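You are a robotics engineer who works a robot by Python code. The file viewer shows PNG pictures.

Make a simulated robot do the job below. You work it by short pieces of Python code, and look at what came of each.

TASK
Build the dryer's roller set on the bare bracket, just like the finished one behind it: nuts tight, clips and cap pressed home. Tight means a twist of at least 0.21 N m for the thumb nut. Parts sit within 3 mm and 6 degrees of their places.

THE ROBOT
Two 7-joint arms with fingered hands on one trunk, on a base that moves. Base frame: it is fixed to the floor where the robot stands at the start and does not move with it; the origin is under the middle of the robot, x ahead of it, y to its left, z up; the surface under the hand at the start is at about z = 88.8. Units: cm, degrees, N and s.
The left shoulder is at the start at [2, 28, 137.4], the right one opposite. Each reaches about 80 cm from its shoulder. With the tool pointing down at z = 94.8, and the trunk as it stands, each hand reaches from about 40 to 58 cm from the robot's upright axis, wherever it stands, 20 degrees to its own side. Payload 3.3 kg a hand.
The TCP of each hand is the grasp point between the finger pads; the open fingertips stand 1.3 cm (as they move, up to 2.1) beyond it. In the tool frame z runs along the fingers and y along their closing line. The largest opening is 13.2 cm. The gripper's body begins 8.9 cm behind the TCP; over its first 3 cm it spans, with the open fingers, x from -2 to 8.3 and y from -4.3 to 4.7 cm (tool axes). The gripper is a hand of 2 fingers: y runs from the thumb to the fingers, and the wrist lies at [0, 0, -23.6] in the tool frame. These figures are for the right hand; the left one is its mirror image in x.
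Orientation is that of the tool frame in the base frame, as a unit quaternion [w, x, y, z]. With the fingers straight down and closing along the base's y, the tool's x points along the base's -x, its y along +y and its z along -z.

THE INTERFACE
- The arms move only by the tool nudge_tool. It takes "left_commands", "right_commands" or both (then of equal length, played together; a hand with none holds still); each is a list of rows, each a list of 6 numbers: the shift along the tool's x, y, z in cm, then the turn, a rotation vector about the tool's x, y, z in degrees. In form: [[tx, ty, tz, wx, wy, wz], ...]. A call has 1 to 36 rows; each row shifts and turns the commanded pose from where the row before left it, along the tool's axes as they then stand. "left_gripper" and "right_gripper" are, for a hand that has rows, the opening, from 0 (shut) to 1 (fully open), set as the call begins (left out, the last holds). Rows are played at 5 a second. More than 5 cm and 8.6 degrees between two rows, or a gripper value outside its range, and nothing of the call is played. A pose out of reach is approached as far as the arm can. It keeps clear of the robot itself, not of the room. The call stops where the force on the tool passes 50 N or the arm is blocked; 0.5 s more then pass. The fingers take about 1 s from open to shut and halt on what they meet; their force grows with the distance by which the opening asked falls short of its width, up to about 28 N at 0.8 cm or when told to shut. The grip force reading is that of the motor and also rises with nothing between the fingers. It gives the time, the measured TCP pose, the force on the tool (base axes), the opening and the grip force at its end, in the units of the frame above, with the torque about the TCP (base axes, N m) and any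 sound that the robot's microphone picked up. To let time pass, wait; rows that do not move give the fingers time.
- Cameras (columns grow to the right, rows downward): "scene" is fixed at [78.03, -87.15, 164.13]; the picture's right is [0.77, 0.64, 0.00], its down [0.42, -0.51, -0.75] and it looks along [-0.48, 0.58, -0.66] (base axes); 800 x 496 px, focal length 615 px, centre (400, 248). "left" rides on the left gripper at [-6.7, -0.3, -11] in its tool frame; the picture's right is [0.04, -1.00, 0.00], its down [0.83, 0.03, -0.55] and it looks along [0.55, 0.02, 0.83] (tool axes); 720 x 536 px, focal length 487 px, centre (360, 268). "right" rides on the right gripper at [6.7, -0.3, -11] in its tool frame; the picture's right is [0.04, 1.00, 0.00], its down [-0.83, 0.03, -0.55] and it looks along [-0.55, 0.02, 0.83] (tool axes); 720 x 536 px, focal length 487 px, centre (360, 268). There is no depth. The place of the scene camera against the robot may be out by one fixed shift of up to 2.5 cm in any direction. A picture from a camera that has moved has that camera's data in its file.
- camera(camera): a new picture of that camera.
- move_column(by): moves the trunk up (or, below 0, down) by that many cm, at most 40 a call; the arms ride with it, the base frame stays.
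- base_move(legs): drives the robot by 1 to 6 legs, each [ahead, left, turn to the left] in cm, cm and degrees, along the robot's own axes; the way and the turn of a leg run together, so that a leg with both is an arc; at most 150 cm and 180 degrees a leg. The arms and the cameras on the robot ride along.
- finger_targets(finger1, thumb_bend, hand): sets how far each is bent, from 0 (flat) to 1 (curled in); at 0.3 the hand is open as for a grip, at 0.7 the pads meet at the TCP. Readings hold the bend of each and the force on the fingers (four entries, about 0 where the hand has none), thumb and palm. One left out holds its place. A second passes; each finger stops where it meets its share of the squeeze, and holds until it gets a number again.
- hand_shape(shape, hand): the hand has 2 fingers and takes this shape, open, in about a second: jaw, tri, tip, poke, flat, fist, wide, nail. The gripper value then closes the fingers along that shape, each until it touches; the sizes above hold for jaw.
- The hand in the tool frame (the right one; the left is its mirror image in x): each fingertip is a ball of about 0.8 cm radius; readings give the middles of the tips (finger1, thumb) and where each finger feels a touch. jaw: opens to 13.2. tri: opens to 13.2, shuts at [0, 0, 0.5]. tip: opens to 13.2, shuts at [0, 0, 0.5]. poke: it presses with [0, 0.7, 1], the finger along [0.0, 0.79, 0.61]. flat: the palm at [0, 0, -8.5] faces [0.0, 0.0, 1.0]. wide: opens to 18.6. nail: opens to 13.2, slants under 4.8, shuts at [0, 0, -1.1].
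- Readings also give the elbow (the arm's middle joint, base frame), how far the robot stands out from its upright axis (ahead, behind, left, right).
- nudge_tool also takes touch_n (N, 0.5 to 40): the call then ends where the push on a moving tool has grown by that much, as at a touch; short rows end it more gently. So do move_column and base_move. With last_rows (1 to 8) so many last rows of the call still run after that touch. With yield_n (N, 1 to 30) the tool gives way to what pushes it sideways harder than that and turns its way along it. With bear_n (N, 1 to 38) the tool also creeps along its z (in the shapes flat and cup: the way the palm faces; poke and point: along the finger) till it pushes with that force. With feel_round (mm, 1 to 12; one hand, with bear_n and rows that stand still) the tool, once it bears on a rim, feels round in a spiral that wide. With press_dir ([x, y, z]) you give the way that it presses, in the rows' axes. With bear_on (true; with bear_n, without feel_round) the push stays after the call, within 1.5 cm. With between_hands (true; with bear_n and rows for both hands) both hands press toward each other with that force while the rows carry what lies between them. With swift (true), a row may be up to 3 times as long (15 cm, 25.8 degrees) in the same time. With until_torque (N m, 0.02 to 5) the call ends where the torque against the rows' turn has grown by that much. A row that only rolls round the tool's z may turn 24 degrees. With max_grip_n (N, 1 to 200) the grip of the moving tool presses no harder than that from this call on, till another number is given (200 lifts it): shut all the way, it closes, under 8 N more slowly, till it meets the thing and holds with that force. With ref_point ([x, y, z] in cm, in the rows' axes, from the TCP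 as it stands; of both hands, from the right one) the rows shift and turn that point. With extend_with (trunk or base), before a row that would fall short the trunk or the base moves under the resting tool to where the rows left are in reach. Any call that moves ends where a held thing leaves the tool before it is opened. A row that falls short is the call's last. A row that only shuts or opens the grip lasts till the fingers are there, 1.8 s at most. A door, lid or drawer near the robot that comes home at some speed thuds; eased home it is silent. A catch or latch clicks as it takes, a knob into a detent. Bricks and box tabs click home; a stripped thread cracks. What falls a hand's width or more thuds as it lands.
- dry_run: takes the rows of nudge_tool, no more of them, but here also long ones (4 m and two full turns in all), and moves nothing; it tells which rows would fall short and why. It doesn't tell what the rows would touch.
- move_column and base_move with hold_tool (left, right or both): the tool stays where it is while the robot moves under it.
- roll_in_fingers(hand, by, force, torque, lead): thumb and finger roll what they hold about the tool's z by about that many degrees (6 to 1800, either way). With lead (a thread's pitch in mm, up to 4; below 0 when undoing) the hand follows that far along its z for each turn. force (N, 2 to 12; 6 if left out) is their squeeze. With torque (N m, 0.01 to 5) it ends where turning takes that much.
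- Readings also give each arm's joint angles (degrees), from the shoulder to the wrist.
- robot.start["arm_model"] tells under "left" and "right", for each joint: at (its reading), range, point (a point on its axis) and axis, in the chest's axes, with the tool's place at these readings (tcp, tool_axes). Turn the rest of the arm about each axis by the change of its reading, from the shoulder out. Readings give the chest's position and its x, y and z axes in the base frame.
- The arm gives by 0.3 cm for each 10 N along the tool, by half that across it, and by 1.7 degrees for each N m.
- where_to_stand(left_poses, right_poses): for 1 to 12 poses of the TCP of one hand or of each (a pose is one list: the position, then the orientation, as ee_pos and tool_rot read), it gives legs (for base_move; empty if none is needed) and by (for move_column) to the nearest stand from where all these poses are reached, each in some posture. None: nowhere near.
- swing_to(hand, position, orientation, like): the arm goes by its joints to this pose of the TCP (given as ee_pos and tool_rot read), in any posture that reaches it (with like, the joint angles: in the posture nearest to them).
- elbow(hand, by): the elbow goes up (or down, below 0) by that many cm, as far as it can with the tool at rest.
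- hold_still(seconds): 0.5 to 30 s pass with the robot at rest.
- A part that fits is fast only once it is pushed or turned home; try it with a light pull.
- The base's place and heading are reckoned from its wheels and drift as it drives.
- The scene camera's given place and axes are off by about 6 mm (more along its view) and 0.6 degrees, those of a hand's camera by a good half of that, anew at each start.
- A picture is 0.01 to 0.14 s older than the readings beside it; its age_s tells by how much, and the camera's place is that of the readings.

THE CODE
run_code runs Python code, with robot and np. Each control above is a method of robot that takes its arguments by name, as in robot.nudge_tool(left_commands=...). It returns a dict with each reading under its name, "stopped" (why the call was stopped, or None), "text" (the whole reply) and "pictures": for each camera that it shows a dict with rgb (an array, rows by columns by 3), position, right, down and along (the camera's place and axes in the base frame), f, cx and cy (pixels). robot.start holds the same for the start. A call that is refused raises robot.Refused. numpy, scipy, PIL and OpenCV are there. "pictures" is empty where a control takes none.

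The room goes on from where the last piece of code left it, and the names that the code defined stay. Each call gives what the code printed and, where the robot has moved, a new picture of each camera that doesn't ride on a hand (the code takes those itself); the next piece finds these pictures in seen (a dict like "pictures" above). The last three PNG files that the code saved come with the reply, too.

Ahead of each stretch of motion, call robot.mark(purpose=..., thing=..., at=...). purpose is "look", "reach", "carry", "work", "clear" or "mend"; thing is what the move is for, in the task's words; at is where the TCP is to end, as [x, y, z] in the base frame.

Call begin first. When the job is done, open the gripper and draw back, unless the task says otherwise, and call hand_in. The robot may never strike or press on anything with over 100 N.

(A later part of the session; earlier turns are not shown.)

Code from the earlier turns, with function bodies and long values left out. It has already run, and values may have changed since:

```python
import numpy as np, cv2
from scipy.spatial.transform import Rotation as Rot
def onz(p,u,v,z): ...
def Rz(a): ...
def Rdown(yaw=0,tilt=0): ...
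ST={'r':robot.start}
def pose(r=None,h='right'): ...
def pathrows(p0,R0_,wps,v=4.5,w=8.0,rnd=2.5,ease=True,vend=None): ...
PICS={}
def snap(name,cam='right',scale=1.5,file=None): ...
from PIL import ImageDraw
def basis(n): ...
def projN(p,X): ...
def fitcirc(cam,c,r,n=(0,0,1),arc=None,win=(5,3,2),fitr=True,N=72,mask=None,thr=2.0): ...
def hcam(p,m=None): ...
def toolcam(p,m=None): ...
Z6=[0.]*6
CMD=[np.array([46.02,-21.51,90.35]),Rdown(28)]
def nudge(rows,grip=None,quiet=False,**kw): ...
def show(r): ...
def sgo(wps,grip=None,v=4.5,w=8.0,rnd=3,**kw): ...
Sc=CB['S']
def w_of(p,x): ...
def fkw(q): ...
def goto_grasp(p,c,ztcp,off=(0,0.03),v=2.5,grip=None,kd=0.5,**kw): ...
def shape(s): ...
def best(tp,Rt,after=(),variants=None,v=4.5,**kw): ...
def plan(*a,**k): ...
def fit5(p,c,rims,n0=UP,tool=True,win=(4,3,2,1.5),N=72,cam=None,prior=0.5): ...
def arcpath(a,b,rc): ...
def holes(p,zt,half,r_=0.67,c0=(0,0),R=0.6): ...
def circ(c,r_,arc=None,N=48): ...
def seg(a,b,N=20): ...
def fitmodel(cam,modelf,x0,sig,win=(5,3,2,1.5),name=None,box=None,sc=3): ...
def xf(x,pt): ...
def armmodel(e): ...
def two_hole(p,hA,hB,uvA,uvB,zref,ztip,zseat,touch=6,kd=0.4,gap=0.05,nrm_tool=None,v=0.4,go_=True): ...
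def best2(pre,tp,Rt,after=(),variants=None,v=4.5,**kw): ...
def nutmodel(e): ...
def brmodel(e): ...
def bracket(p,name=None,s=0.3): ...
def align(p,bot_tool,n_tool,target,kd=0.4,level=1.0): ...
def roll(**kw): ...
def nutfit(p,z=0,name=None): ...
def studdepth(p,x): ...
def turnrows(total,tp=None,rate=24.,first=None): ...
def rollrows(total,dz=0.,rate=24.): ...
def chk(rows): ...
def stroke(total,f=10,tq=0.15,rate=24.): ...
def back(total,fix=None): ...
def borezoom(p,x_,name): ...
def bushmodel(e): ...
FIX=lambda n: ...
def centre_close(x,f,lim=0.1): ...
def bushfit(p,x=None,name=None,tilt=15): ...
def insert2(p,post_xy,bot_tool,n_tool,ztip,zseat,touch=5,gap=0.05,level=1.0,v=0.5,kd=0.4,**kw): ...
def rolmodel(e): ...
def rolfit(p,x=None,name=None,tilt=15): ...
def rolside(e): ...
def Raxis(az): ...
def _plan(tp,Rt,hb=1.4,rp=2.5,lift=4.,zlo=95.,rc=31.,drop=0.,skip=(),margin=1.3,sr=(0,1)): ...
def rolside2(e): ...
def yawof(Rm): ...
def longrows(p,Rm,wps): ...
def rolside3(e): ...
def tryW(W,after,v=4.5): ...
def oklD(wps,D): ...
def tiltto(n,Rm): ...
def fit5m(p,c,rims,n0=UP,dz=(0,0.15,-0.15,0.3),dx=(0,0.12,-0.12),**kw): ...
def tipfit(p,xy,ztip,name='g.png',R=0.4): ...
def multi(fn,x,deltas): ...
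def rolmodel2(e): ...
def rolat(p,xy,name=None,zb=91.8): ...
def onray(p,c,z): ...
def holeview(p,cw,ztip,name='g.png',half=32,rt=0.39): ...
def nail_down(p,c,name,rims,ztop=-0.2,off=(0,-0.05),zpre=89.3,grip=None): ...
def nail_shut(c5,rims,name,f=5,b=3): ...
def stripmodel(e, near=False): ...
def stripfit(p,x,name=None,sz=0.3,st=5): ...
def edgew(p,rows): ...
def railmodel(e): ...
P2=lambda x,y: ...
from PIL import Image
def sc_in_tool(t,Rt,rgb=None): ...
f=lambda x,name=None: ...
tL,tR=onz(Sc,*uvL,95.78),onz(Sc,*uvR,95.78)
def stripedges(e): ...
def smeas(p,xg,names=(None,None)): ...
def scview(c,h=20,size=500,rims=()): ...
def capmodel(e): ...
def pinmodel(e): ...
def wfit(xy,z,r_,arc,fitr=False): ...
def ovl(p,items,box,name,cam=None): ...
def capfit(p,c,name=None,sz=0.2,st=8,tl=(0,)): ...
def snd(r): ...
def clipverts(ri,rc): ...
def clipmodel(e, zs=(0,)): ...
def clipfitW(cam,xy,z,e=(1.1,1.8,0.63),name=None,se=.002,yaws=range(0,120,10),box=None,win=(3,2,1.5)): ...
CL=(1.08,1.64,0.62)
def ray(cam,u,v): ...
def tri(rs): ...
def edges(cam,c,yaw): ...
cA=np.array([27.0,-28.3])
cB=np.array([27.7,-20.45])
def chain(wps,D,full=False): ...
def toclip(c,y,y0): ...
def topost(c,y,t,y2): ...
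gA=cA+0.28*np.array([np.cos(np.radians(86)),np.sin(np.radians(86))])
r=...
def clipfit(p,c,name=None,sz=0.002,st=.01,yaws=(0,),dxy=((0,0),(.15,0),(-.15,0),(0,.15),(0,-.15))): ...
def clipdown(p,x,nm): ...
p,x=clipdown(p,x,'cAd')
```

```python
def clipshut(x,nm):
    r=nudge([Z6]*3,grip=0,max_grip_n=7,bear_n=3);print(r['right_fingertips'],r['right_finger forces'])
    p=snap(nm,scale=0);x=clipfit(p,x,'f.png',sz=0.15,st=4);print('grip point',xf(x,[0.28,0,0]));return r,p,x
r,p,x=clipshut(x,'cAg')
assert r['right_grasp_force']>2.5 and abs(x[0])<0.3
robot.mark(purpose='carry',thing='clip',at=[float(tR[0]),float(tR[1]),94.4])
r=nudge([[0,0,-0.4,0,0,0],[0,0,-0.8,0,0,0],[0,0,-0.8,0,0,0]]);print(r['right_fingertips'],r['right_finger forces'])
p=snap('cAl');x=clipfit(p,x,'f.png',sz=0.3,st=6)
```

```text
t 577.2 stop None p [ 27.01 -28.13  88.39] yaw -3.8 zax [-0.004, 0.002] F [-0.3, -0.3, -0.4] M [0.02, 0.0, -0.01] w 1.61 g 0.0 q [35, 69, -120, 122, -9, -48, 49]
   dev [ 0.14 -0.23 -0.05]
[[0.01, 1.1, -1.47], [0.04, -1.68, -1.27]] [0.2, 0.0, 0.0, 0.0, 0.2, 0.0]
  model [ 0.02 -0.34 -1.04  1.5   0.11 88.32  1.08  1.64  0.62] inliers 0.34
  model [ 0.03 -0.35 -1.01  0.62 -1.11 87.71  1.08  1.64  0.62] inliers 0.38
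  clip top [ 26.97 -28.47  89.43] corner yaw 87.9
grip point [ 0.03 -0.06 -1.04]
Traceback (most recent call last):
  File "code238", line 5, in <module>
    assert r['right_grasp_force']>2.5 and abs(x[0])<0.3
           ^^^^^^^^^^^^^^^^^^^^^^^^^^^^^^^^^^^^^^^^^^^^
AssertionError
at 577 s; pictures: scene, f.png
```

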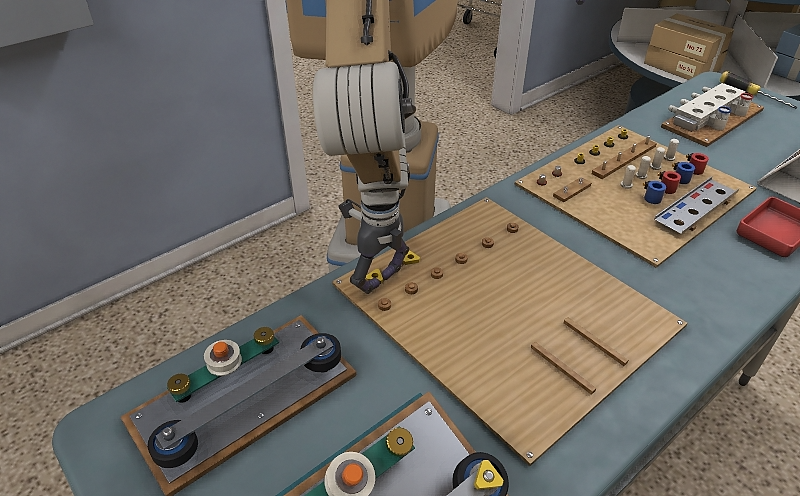

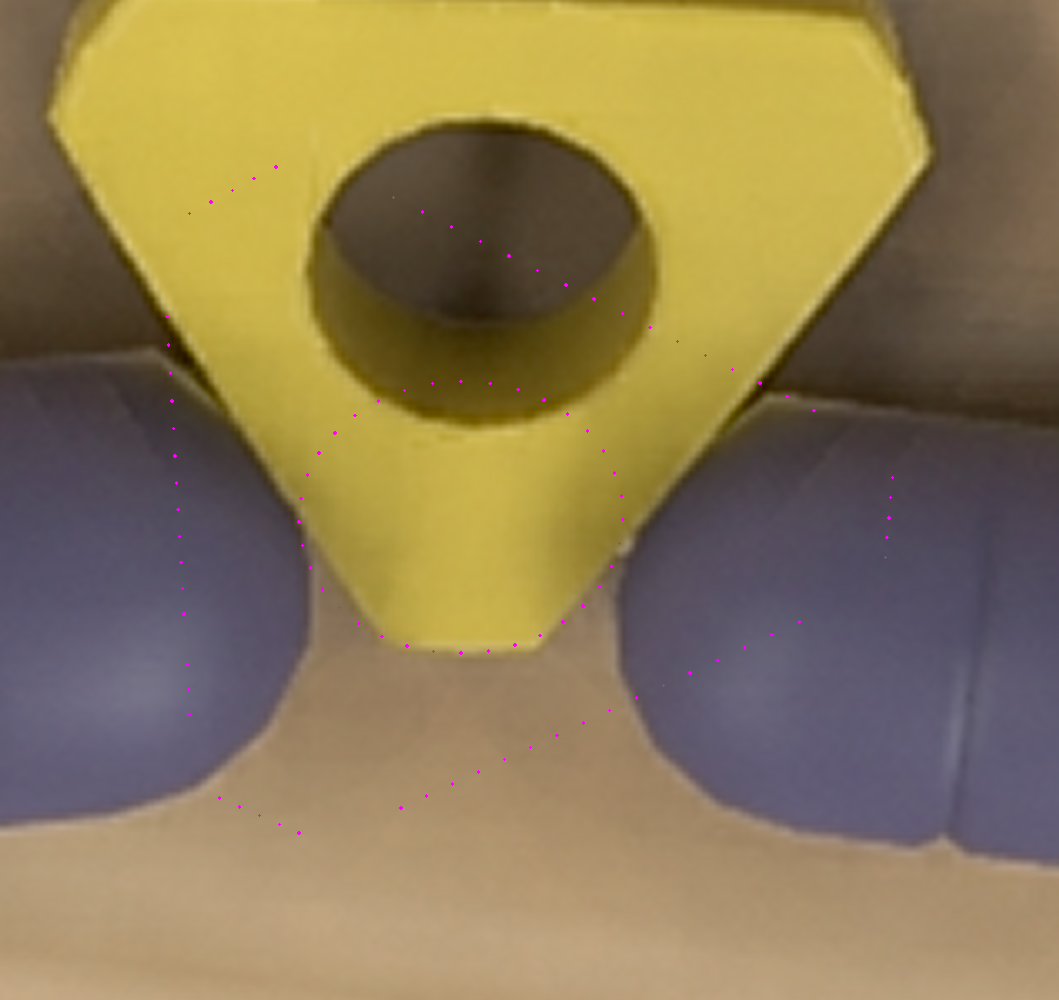

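```python
p=snap('cAx');print(ST['r']['text'][ST['r']['text'].find('right_ee_pos'):][:700])
x=clipfit(p,[1.1,-0.25,-1.05,0,0,60],'f.png',sz=0.15,yaws=(0,5,-5),dxy=[(a,b) for a in(0,.25,-.25,.5) for b in(0,.2,-.2)])
```

```text
right_ee_pos: [27.01, -28.13, 88.39]
right_tool_rot: [-0.002, 0.033, 0.999, 0.001]
right_force: [-0.3, -0.3, -0.4]
right_mean force: [0.35, 0.38, 1.36]
right_wrist_torque: [0.02, 0.0, -0.01]
right_width: 1.61
right_grasp_force: 0.0
right_shape: nail
right_bend: [0.74, 0.54]
right_finger forces: [0.2, 0.0, 0.0, 0.0, 0.2, 0.0]
right_fingertips: [[0.01, 1.1, -1.47], [0.04, -1.68, -1.27]]
right_joint angles: [34.9, 69.4, -120.5, 122.2, -9.0, -48.5, 48.9]
right_elbow: [37.6, -43.19, 131.96]
right joints allow a turn about the tool's z of: [120.0, -230.0]
trunk travel left (down, up): [-71.1, 5.0]
robot x, y, heading: [4.59, 1.08, 27.9]
stands out: [43.7, 29.9, 43.4, 61.6]
chest position: [5.19, 1
  model [ 1.19 -0.32 -1.2  -0.   -0.   60.38  1.08  1.64  0.62] inliers 0.99
  model [ 1.2  -0.32 -1.21 -0.   -0.   60.37  1.08  1.64  0.62] inliers 0.99
  clip top [ 25.8  -28.37  89.6 ] corner yaw 115.9
at 577 s; pictures: cAx.png, f.png
```

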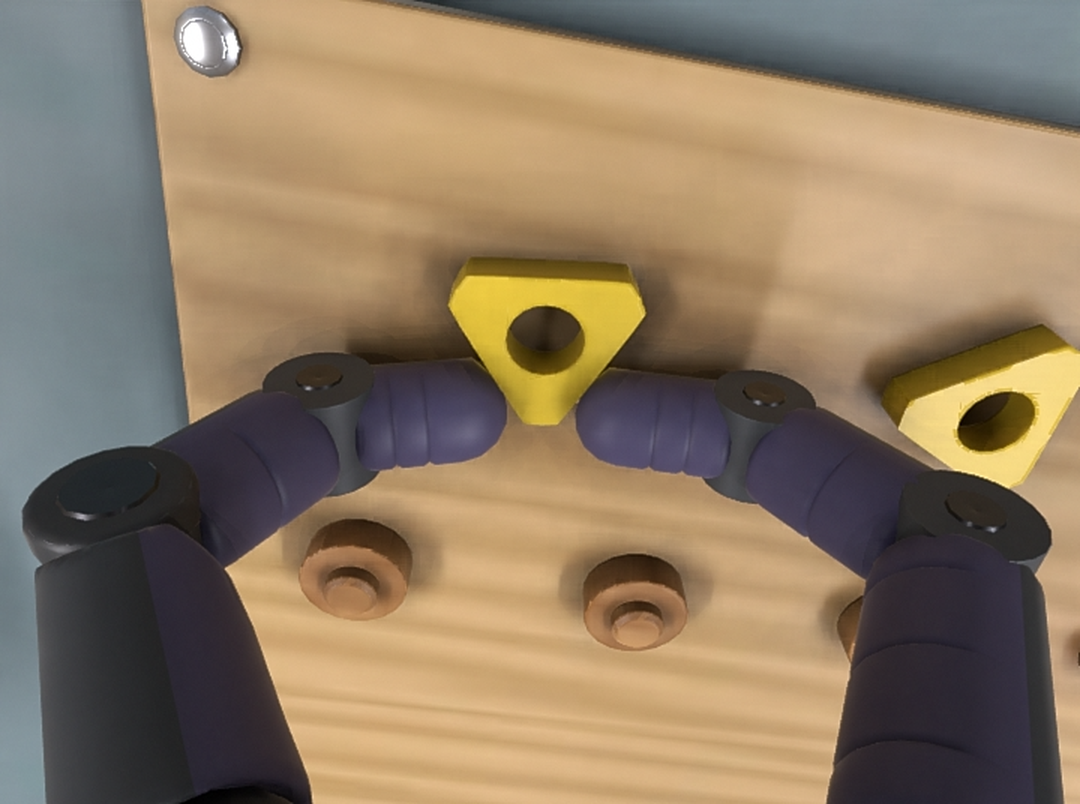

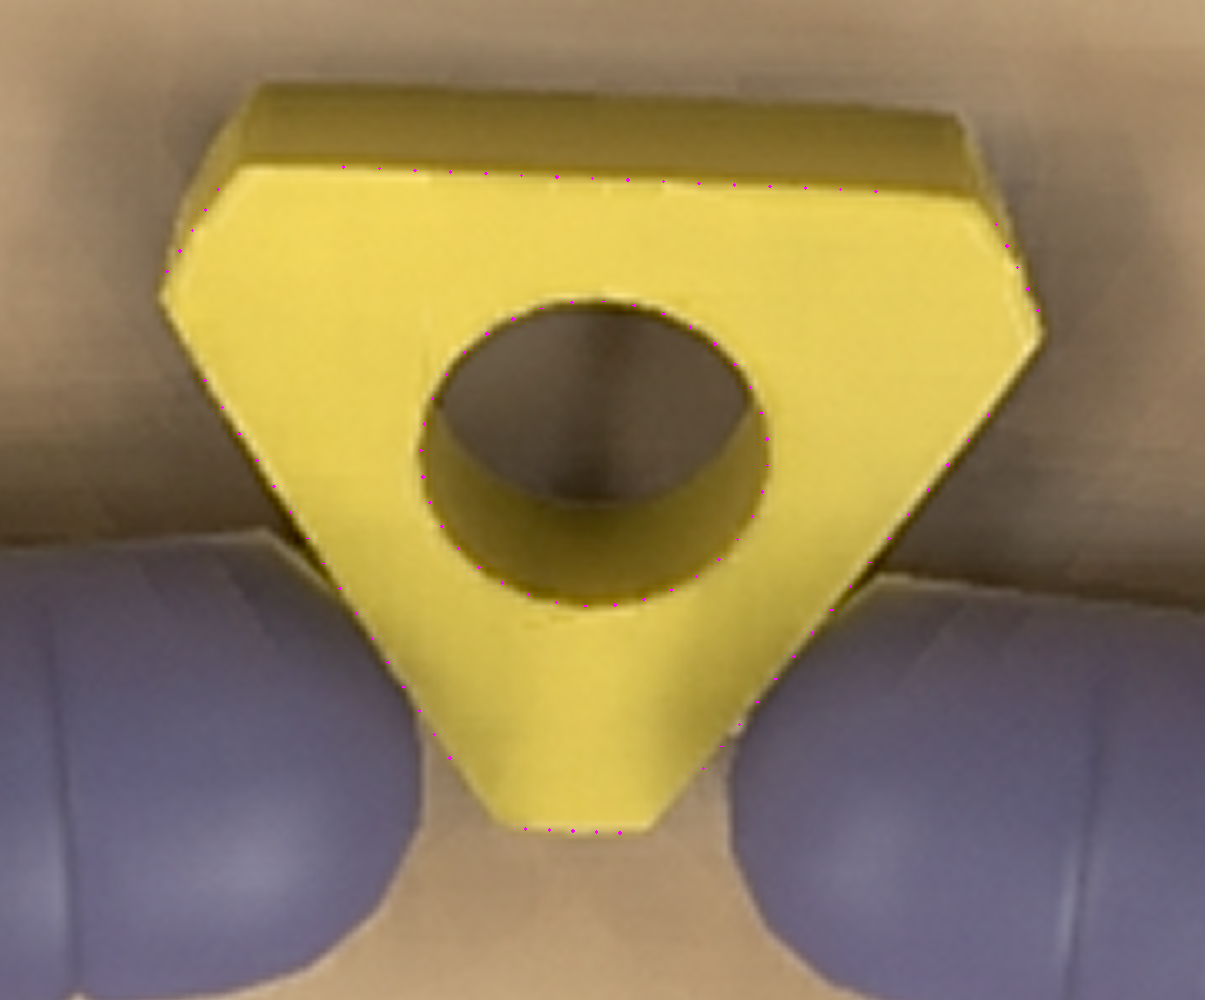

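```python
def balls(p,tips,name,box=(250,215,500,330),rad=0.8):
    tc=toolcam(p);sc=1500/(box[2]-box[0]);im=Image.fromarray((255*(p['rgb']/255.)**0.7).astype(np.uint8)).transform((1500,int((box[3]-box[1])*sc)),Image.EXTENT,box,Image.BICUBIC);d=ImageDraw.Draw(im)
    out=[]
    for t in tips:
        t=np.array(t,float);n=t-tc['position'];n/=np.linalg.norm(n)
        ac=90 if t[1]>0 else 270
        a,b,_=basis(n);ac=np.degrees(np.arctan2(b@[0,-np.sign(t[1]),0],a@[0,-np.sign(t[1]),0]))
        F=fitcirc(tc,t,rad,n=n,arc=(ac,60),win=(6,4,2,1.5),fitr=True)
        c=F['c'];o=tc['position'];cz=o+(c-o)*(t[2]-o[2])/(c[2]-o[2]);print('reading',t,'seen',cz.round(2),'r %.2f n %.2f'%(F['r'],F['n']))
        th=np.linspace(0,2*np.pi,60)
        for cc,rr,col in((t,rad,'lime'),(c,F['r'],'magenta')):
            for pt in (projN(tc,cc+rr*(np.cos(th)[:,None]*a+np.sin(th)[:,None]*b))-box[:2])*sc: d.ellipse([pt[0]-1.5,pt[1]-1.5,pt[0]+1.5,pt[1]+1.5],fill=col)
    im.save(name)
balls(PICS['cAd'],[[-0.01,2.65,-1.14],[-0.01,-2.69,-1.13]],'a.png')
balls(PICS['capg'],[[0.0,2.61,-1.16],[-0.05,-2.68,-1.08]],'b.png')
```

```text
reading [-0.01  2.65 -1.14] seen [-0.08  2.62 -1.14] r 0.82 n 0.88
reading [-0.01 -2.69 -1.13] seen [-0.1  -2.85 -1.13] r 0.93 n 0.83
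reading [ 0.    2.61 -1.16] seen [-0.04  2.65 -1.16] r 0.85 n 0.83
reading [-0.05 -2.68 -1.08] seen [-0.17 -2.76 -1.08] r 0.85 n 0.92
at 577 s; pictures: a.png, b.png
```

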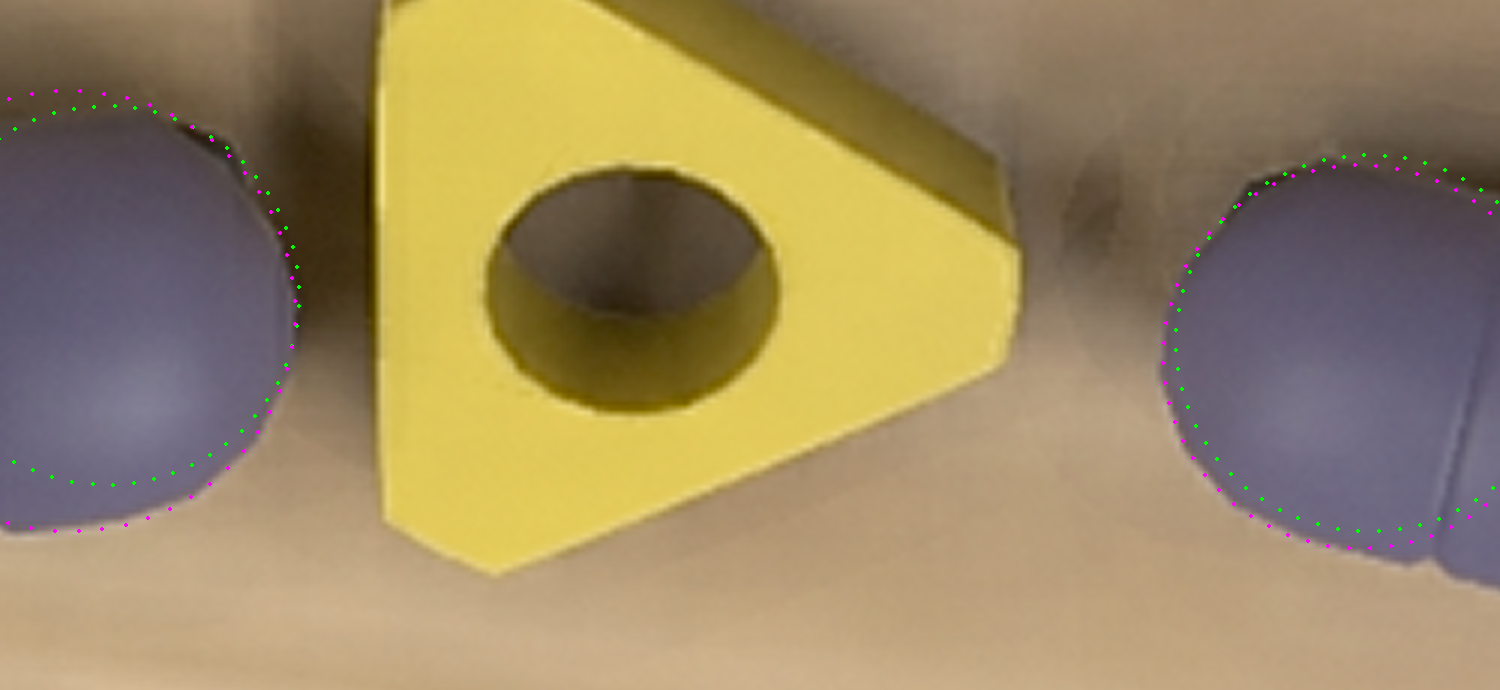

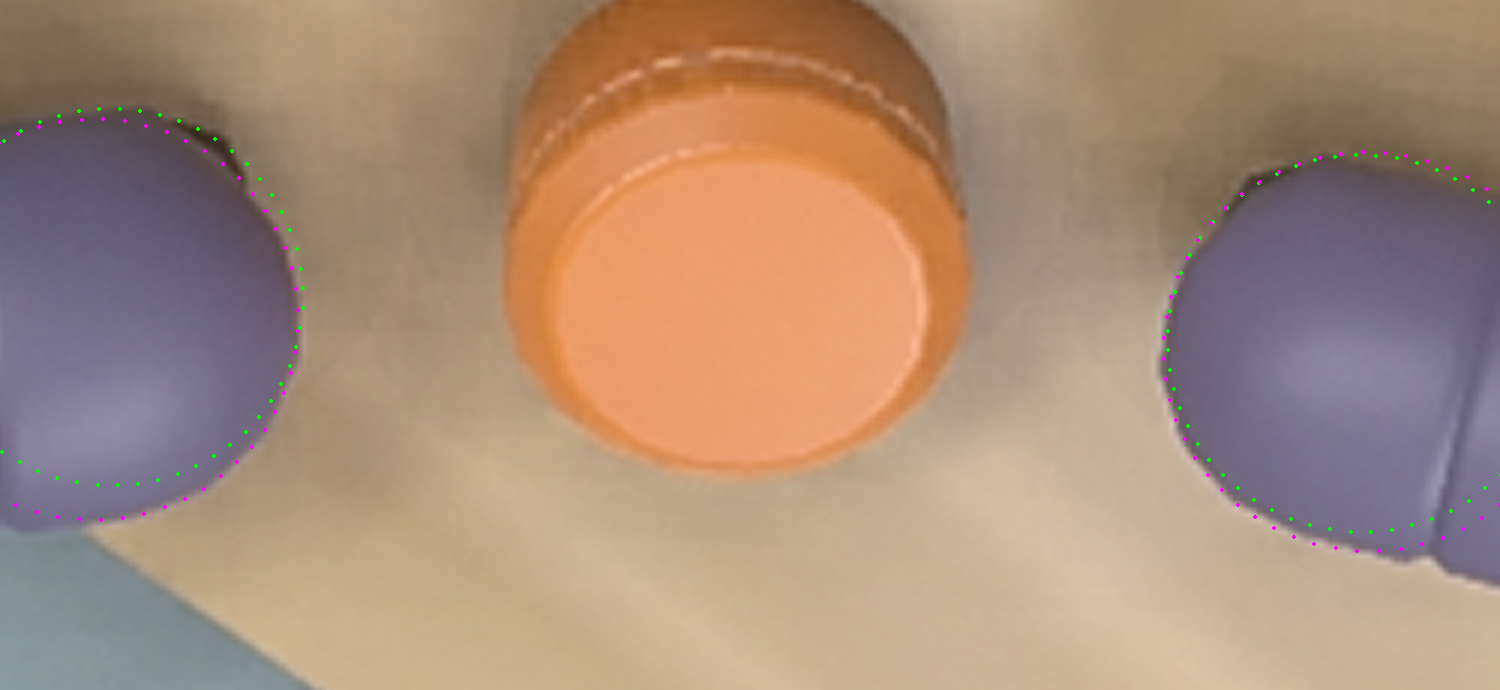

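```python
hole=w_of(p,x[:3]);hole[2]=89.53;g=w_of(p,xf(x,Rz(120)@[0.28,0,0]));cw=np.array([np.cos(np.radians(115.9)),np.sin(np.radians(115.9))]);g=np.r_[hole[:2]+0.28*cw,89.5]
Rn=Rdown(25.9);OFF=np.array([-0.09,-0.08,0]);tg=g-Rn@OFF
robot.mark(purpose='mend',thing='clip',at=[float(tg[0]),float(tg[1]),88.5])
rows=[Z6]+pathrows(CMD[0],CMD[1],[(CMD[0]+[0,0,1.2],None),(np.r_[tg[:2],90.0],Rn),(np.r_[tg[:2],89.3],Rn)],v=0.9,w=6,rnd=0.5)
r=nudge(rows,grip=3.7/13.2)
p=snap('cAe');hcam(p);x=clipfit(p,[*(p['Rt'].T@(hole-p['tcp'][0])),0,0,90],'f.png',sz=0.15);print('grip point',xf(x,[0.28,0,0]))
```

```text
t 580.5 stop None p [ 25.59 -27.92  89.17] yaw 25.9 zax [0.001, 0.006] F [1.2, 0.8, 0.2] M [0.0, -0.01, -0.01] w 3.6 g 0.0 q [33, 70, -123, 125, -3, -52, 16]
   dev [ 0.03  0.17 -0.13]
  model [ 0.14 -0.16 -0.41  0.   -0.   89.32  1.08  1.64  0.62] inliers 1.00
  model [ 0.14 -0.16 -0.41  0.   -0.   89.32  1.08  1.64  0.62] inliers 1.00
  clip top [ 25.54 -28.13  89.58] corner yaw 116.6
grip point [ 0.14  0.12 -0.41]
at 581 s; pictures: scene, cAe.png, f.png
```

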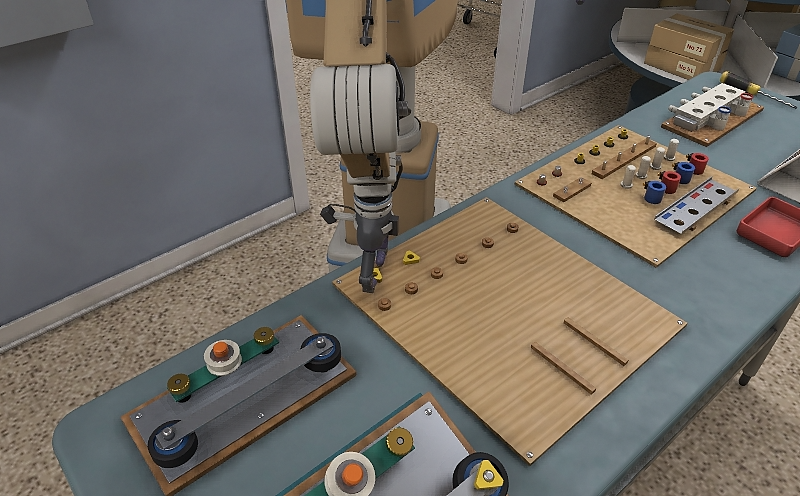

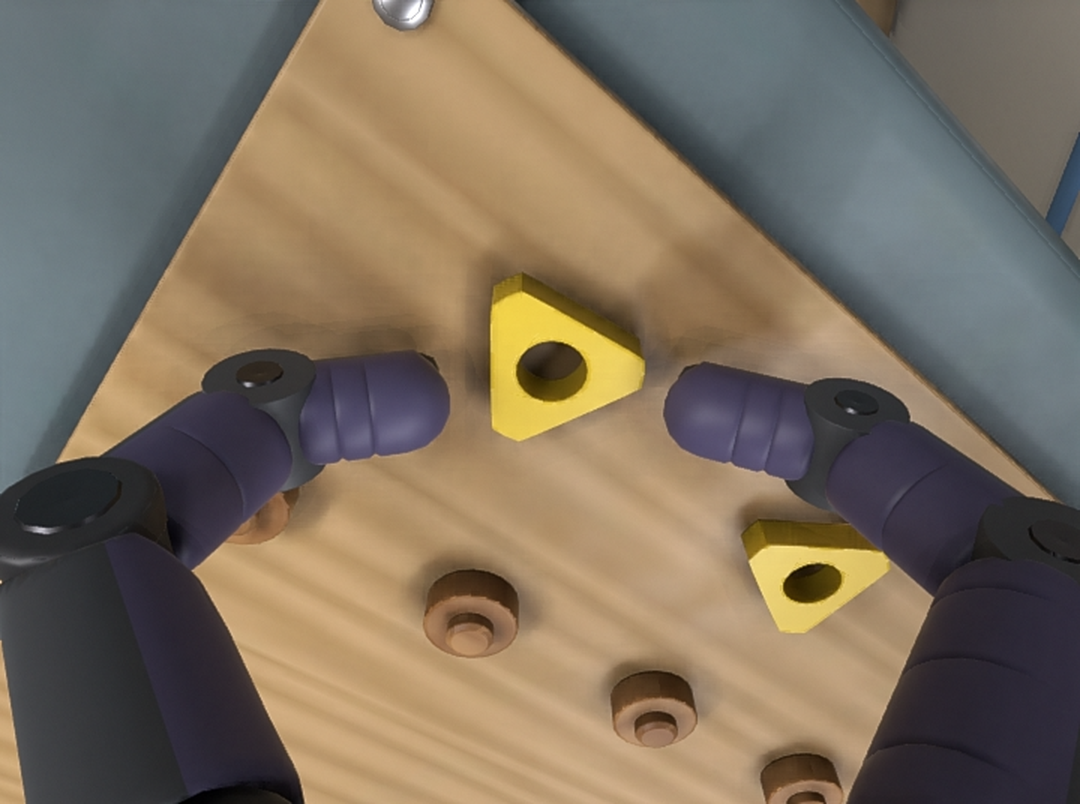

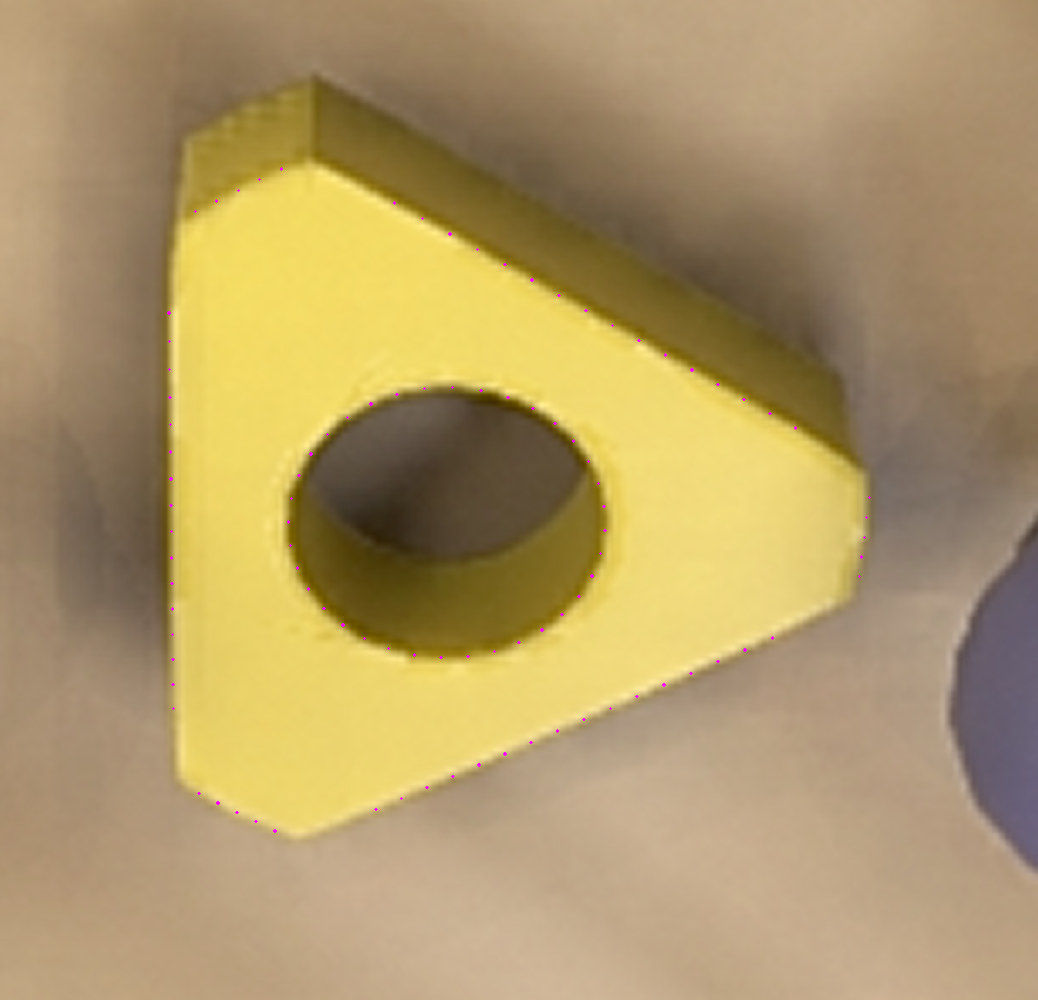

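```python
r=nudge([[0.23,0.24,0.3,0,0,-0.6],[0,0,0.2,0,0,0],[0,0,0.1,0,0,0]],touch_n=3)
p=snap('cAf');x=clipfit(p,[-0.09,-0.4,-1.0,0,0,90],'f.png',sz=0.15);print('grip point',xf(x,[0.28,0,0]),r['right_fingertips'])
```

```text
t 581.6 stop None p [ 25.07 -27.89  88.58] yaw 26.3 zax [0.004, 0.001] F [0.5, -0.2, 1.3] M [-0.01, 0.01, 0.02] w 3.6 g 0.0 q [32, 68, -123, 124, -2, -52, 15]
   dev [-0.19  0.04 -0.09]
  model [-0.22 -0.36 -0.95  0.    0.   89.82  1.08  1.64  0.62] inliers 1.00
  model [-0.23 -0.36 -0.95  0.   -0.   89.83  1.08  1.64  0.62] inliers 1.00
  clip top [ 25.42 -28.11  89.54] corner yaw 116.5
grip point [-0.22 -0.08 -0.95] [[-0.04, 2.59, -1.05], [-0.01, -2.65, -1.15]]
at 582 s; pictures: scene, cAf.png, f.png
```

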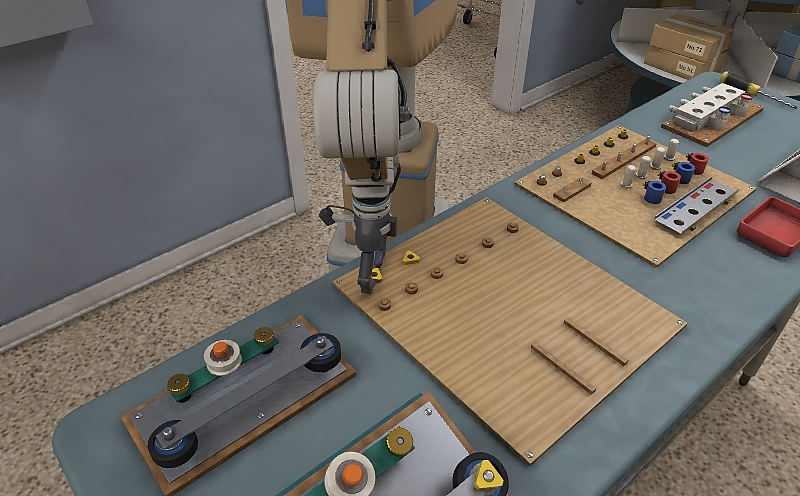

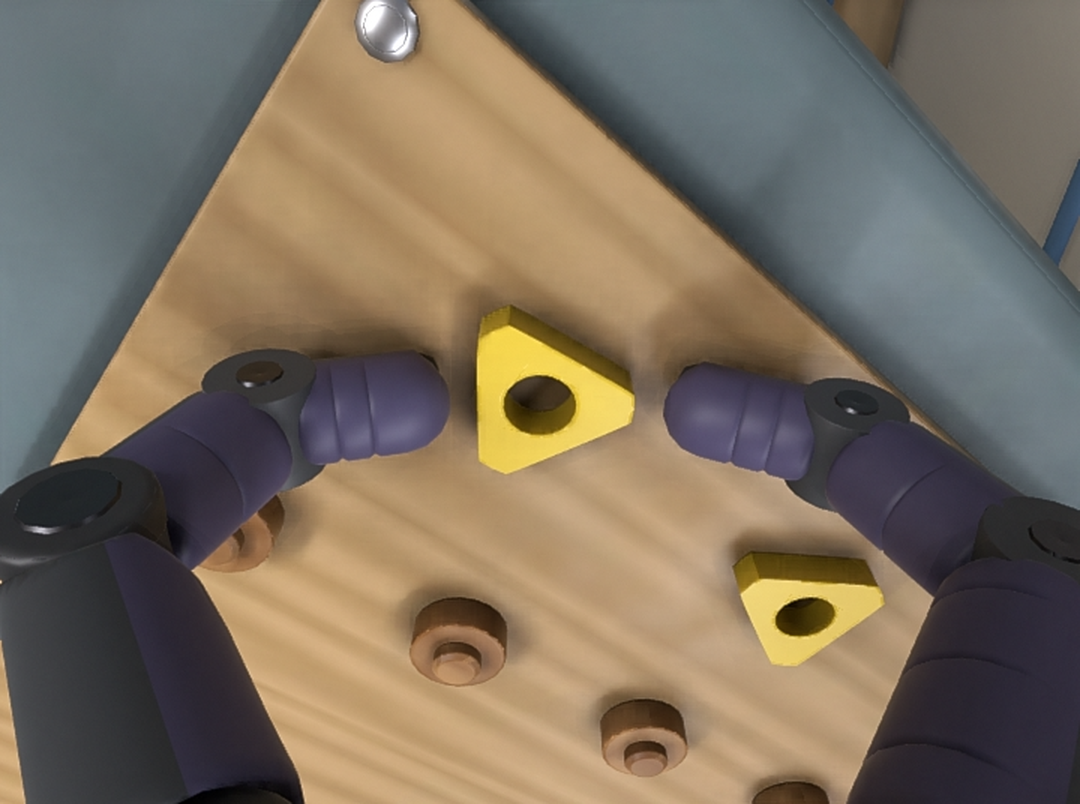

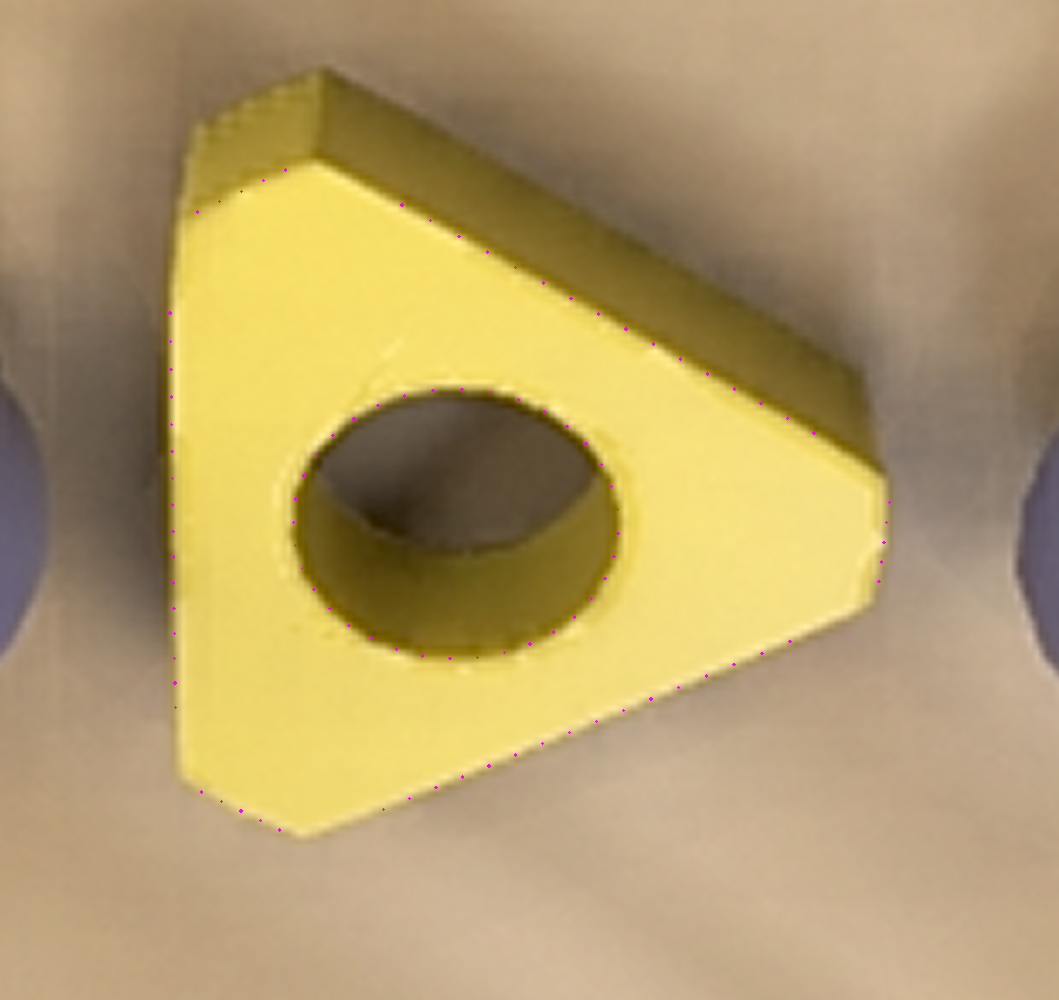

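```python
r=nudge([[-0.09,0,0.12,0,0,0]])
p=snap('cAf2',scale=0);x=clipfit(p,x,'f.png',sz=0.15);print('grip point',xf(x,[0.28,0,0]),r['right_fingertips'])
```

```text
t 582.4 stop None p [ 25.48 -27.87  88.52] yaw 26.3 zax [0.004, 0.001] F [0.7, -0.5, 0.7] M [-0.02, -0.01, -0.01] w 3.6 g 0.0 q [32, 68, -123, 124, -2, -52, 15]
   dev [ 0.19  0.01 -0.01]
  model [-0.04 -0.31 -1.03 -0.   -0.   89.96  1.08  1.64  0.62] inliers 1.00
  model [-0.03 -0.31 -1.04 -0.   -0.   89.96  1.08  1.64  0.62] inliers 1.00
  clip top [ 25.65 -28.13  89.55] corner yaw 116.4
grip point [-0.04 -0.03 -1.03] [[-0.04, 2.59, -1.05], [-0.01, -2.65, -1.15]]
at 582 s; pictures: scene, f.png
```

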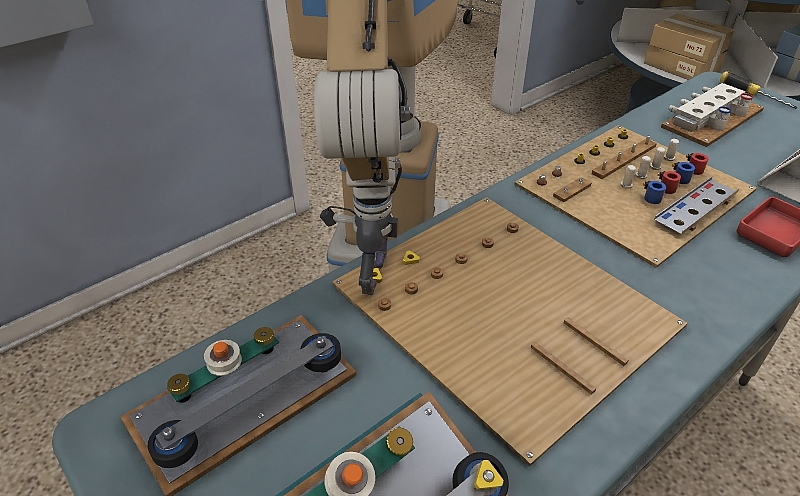

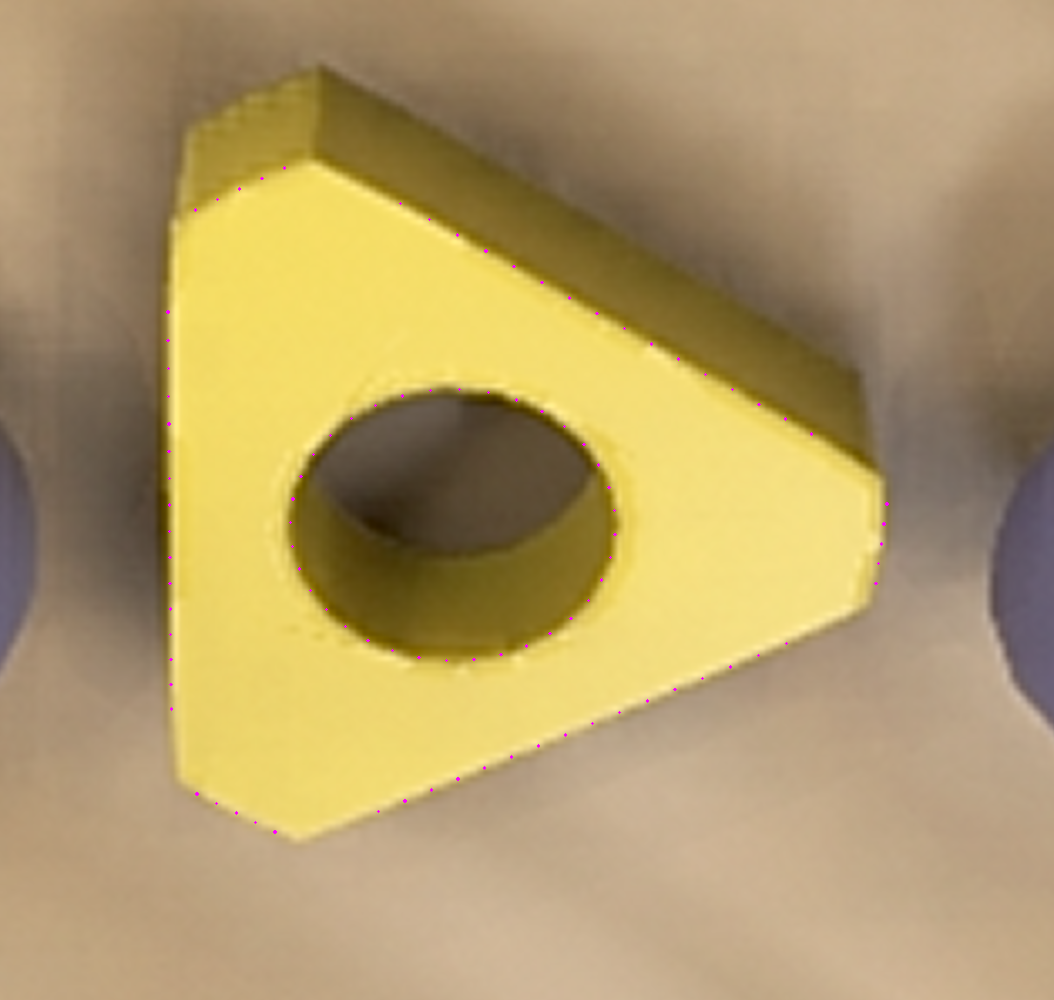

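```python
r=nudge([Z6]*2,grip=0,max_grip_n=7);print(r['right_fingertips'],r['right_finger forces'])
p=snap('cAg2');x=clipfit(p,x,'f.png',sz=0.15,st=4);print('grip point',xf(x,[0.28,0,0]))
```

```text
t 583.9 stop None p [ 25.45 -27.87  88.51] yaw 26.3 zax [0.004, 0.001] F [-0.3, 0.0, 0.8] M [0.01, -0.05, 0.02] w 2.28 g 3.5 q [32, 68, -123, 124, -2, -52, 15]
   dev [ 0.11  0.01 -0.01]
[[0.03, 1.74, -1.12], [0.03, -2.02, -1.23]] [3.7, 0.0, 0.1, 0.0, 4.2, 0.1]
  model [-0.01 -0.43 -1.08 -1.23  1.07 86.21  1.08  1.64  0.62] inliers 0.93
  model [-0.01 -0.43 -1.09 -1.3   1.24 86.16  1.08  1.64  0.62] inliers 0.92
  clip top [ 25.65 -28.25  89.59] corner yaw 0.1
grip point [ 0.01 -0.15 -1.08]
at 584 s; pictures: scene, cAg2.png, f.png
```

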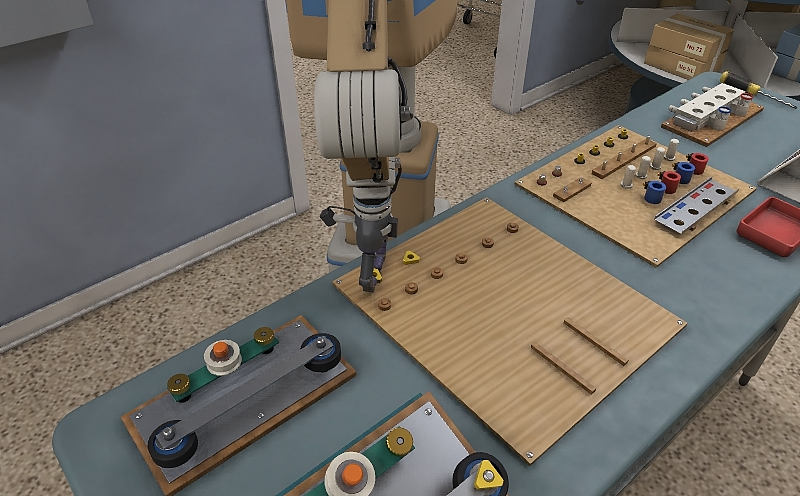

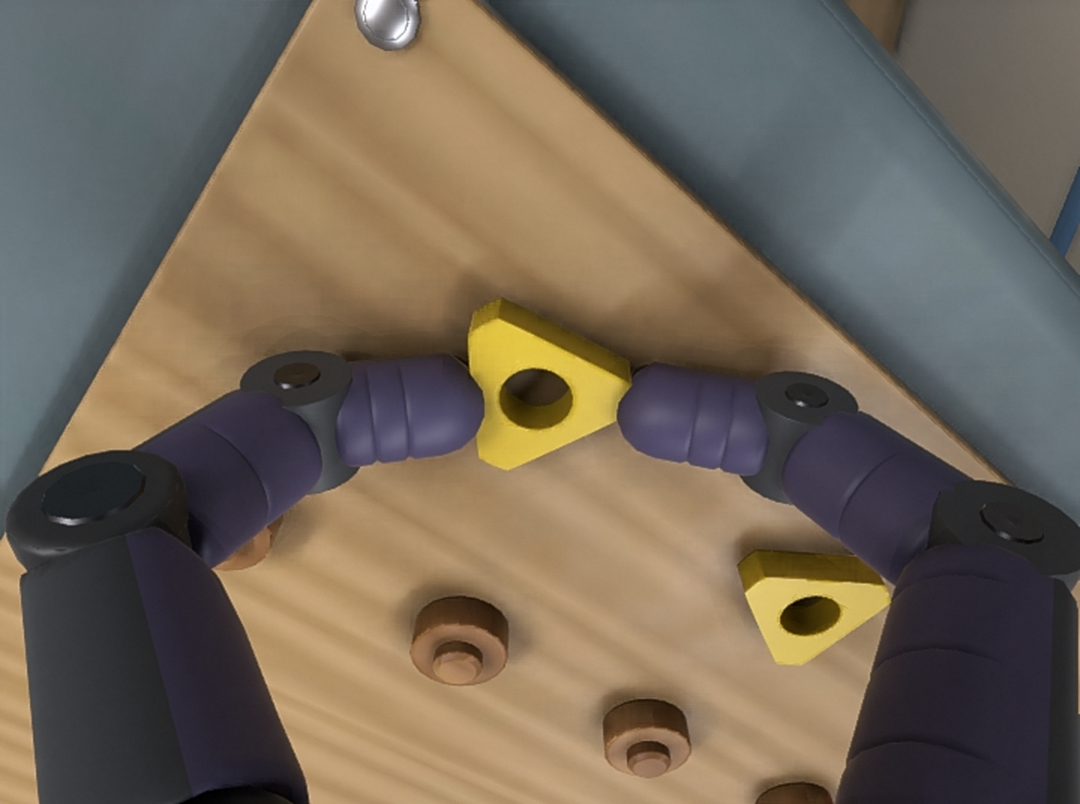

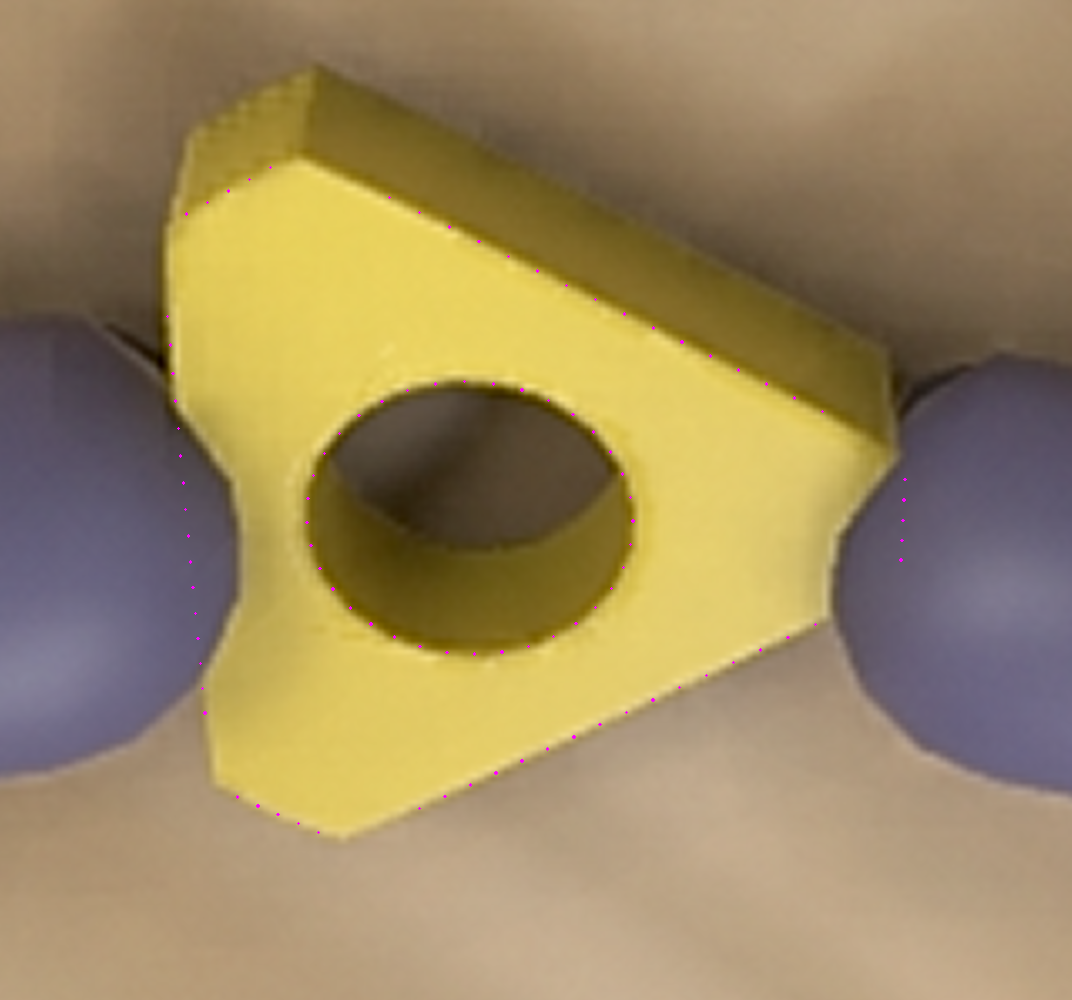

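```python
robot.mark(purpose='carry',thing='clip',at=[float(tR[0]),float(tR[1]),94.4])
r=nudge([[0,0,-0.5,0,0,0],[0,0,-1.0,0,0,0]]);print(r['right_fingertips'],r['right_finger forces'])
p=snap('cAl',scale=0);x=clipfit(p,x,'f.png',sz=0.3,st=6,yaws=(0,-5,-10))
```

```text
t 584.7 stop None p [ 25.19 -27.69  90.01] yaw 26.5 zax [0.004, 0.001] F [0.1, 0.1, -0.6] M [-0.05, 0.0, 0.0] w 2.29 g 2.9 q [33, 70, -122, 127, -4, -54, 15]
   dev [-0.17  0.19 -0.01]
[[0.03, 1.74, -1.12], [0.01, -2.15, -1.18]] [2.4, 0.1, 0.0, 0.1, 2.7, 0.0]
  model [ 0.01 -0.46 -1.06 -1.98  2.58 86.63  1.08  1.64  0.62] inliers 0.91
  model [ 0.01 -0.46 -1.06 -1.99  2.6  86.7   1.08  1.64  0.62] inliers 0.89
  clip top [ 25.38 -28.11  91.07] corner yaw 119.8
at 585 s; pictures: scene, f.png
```

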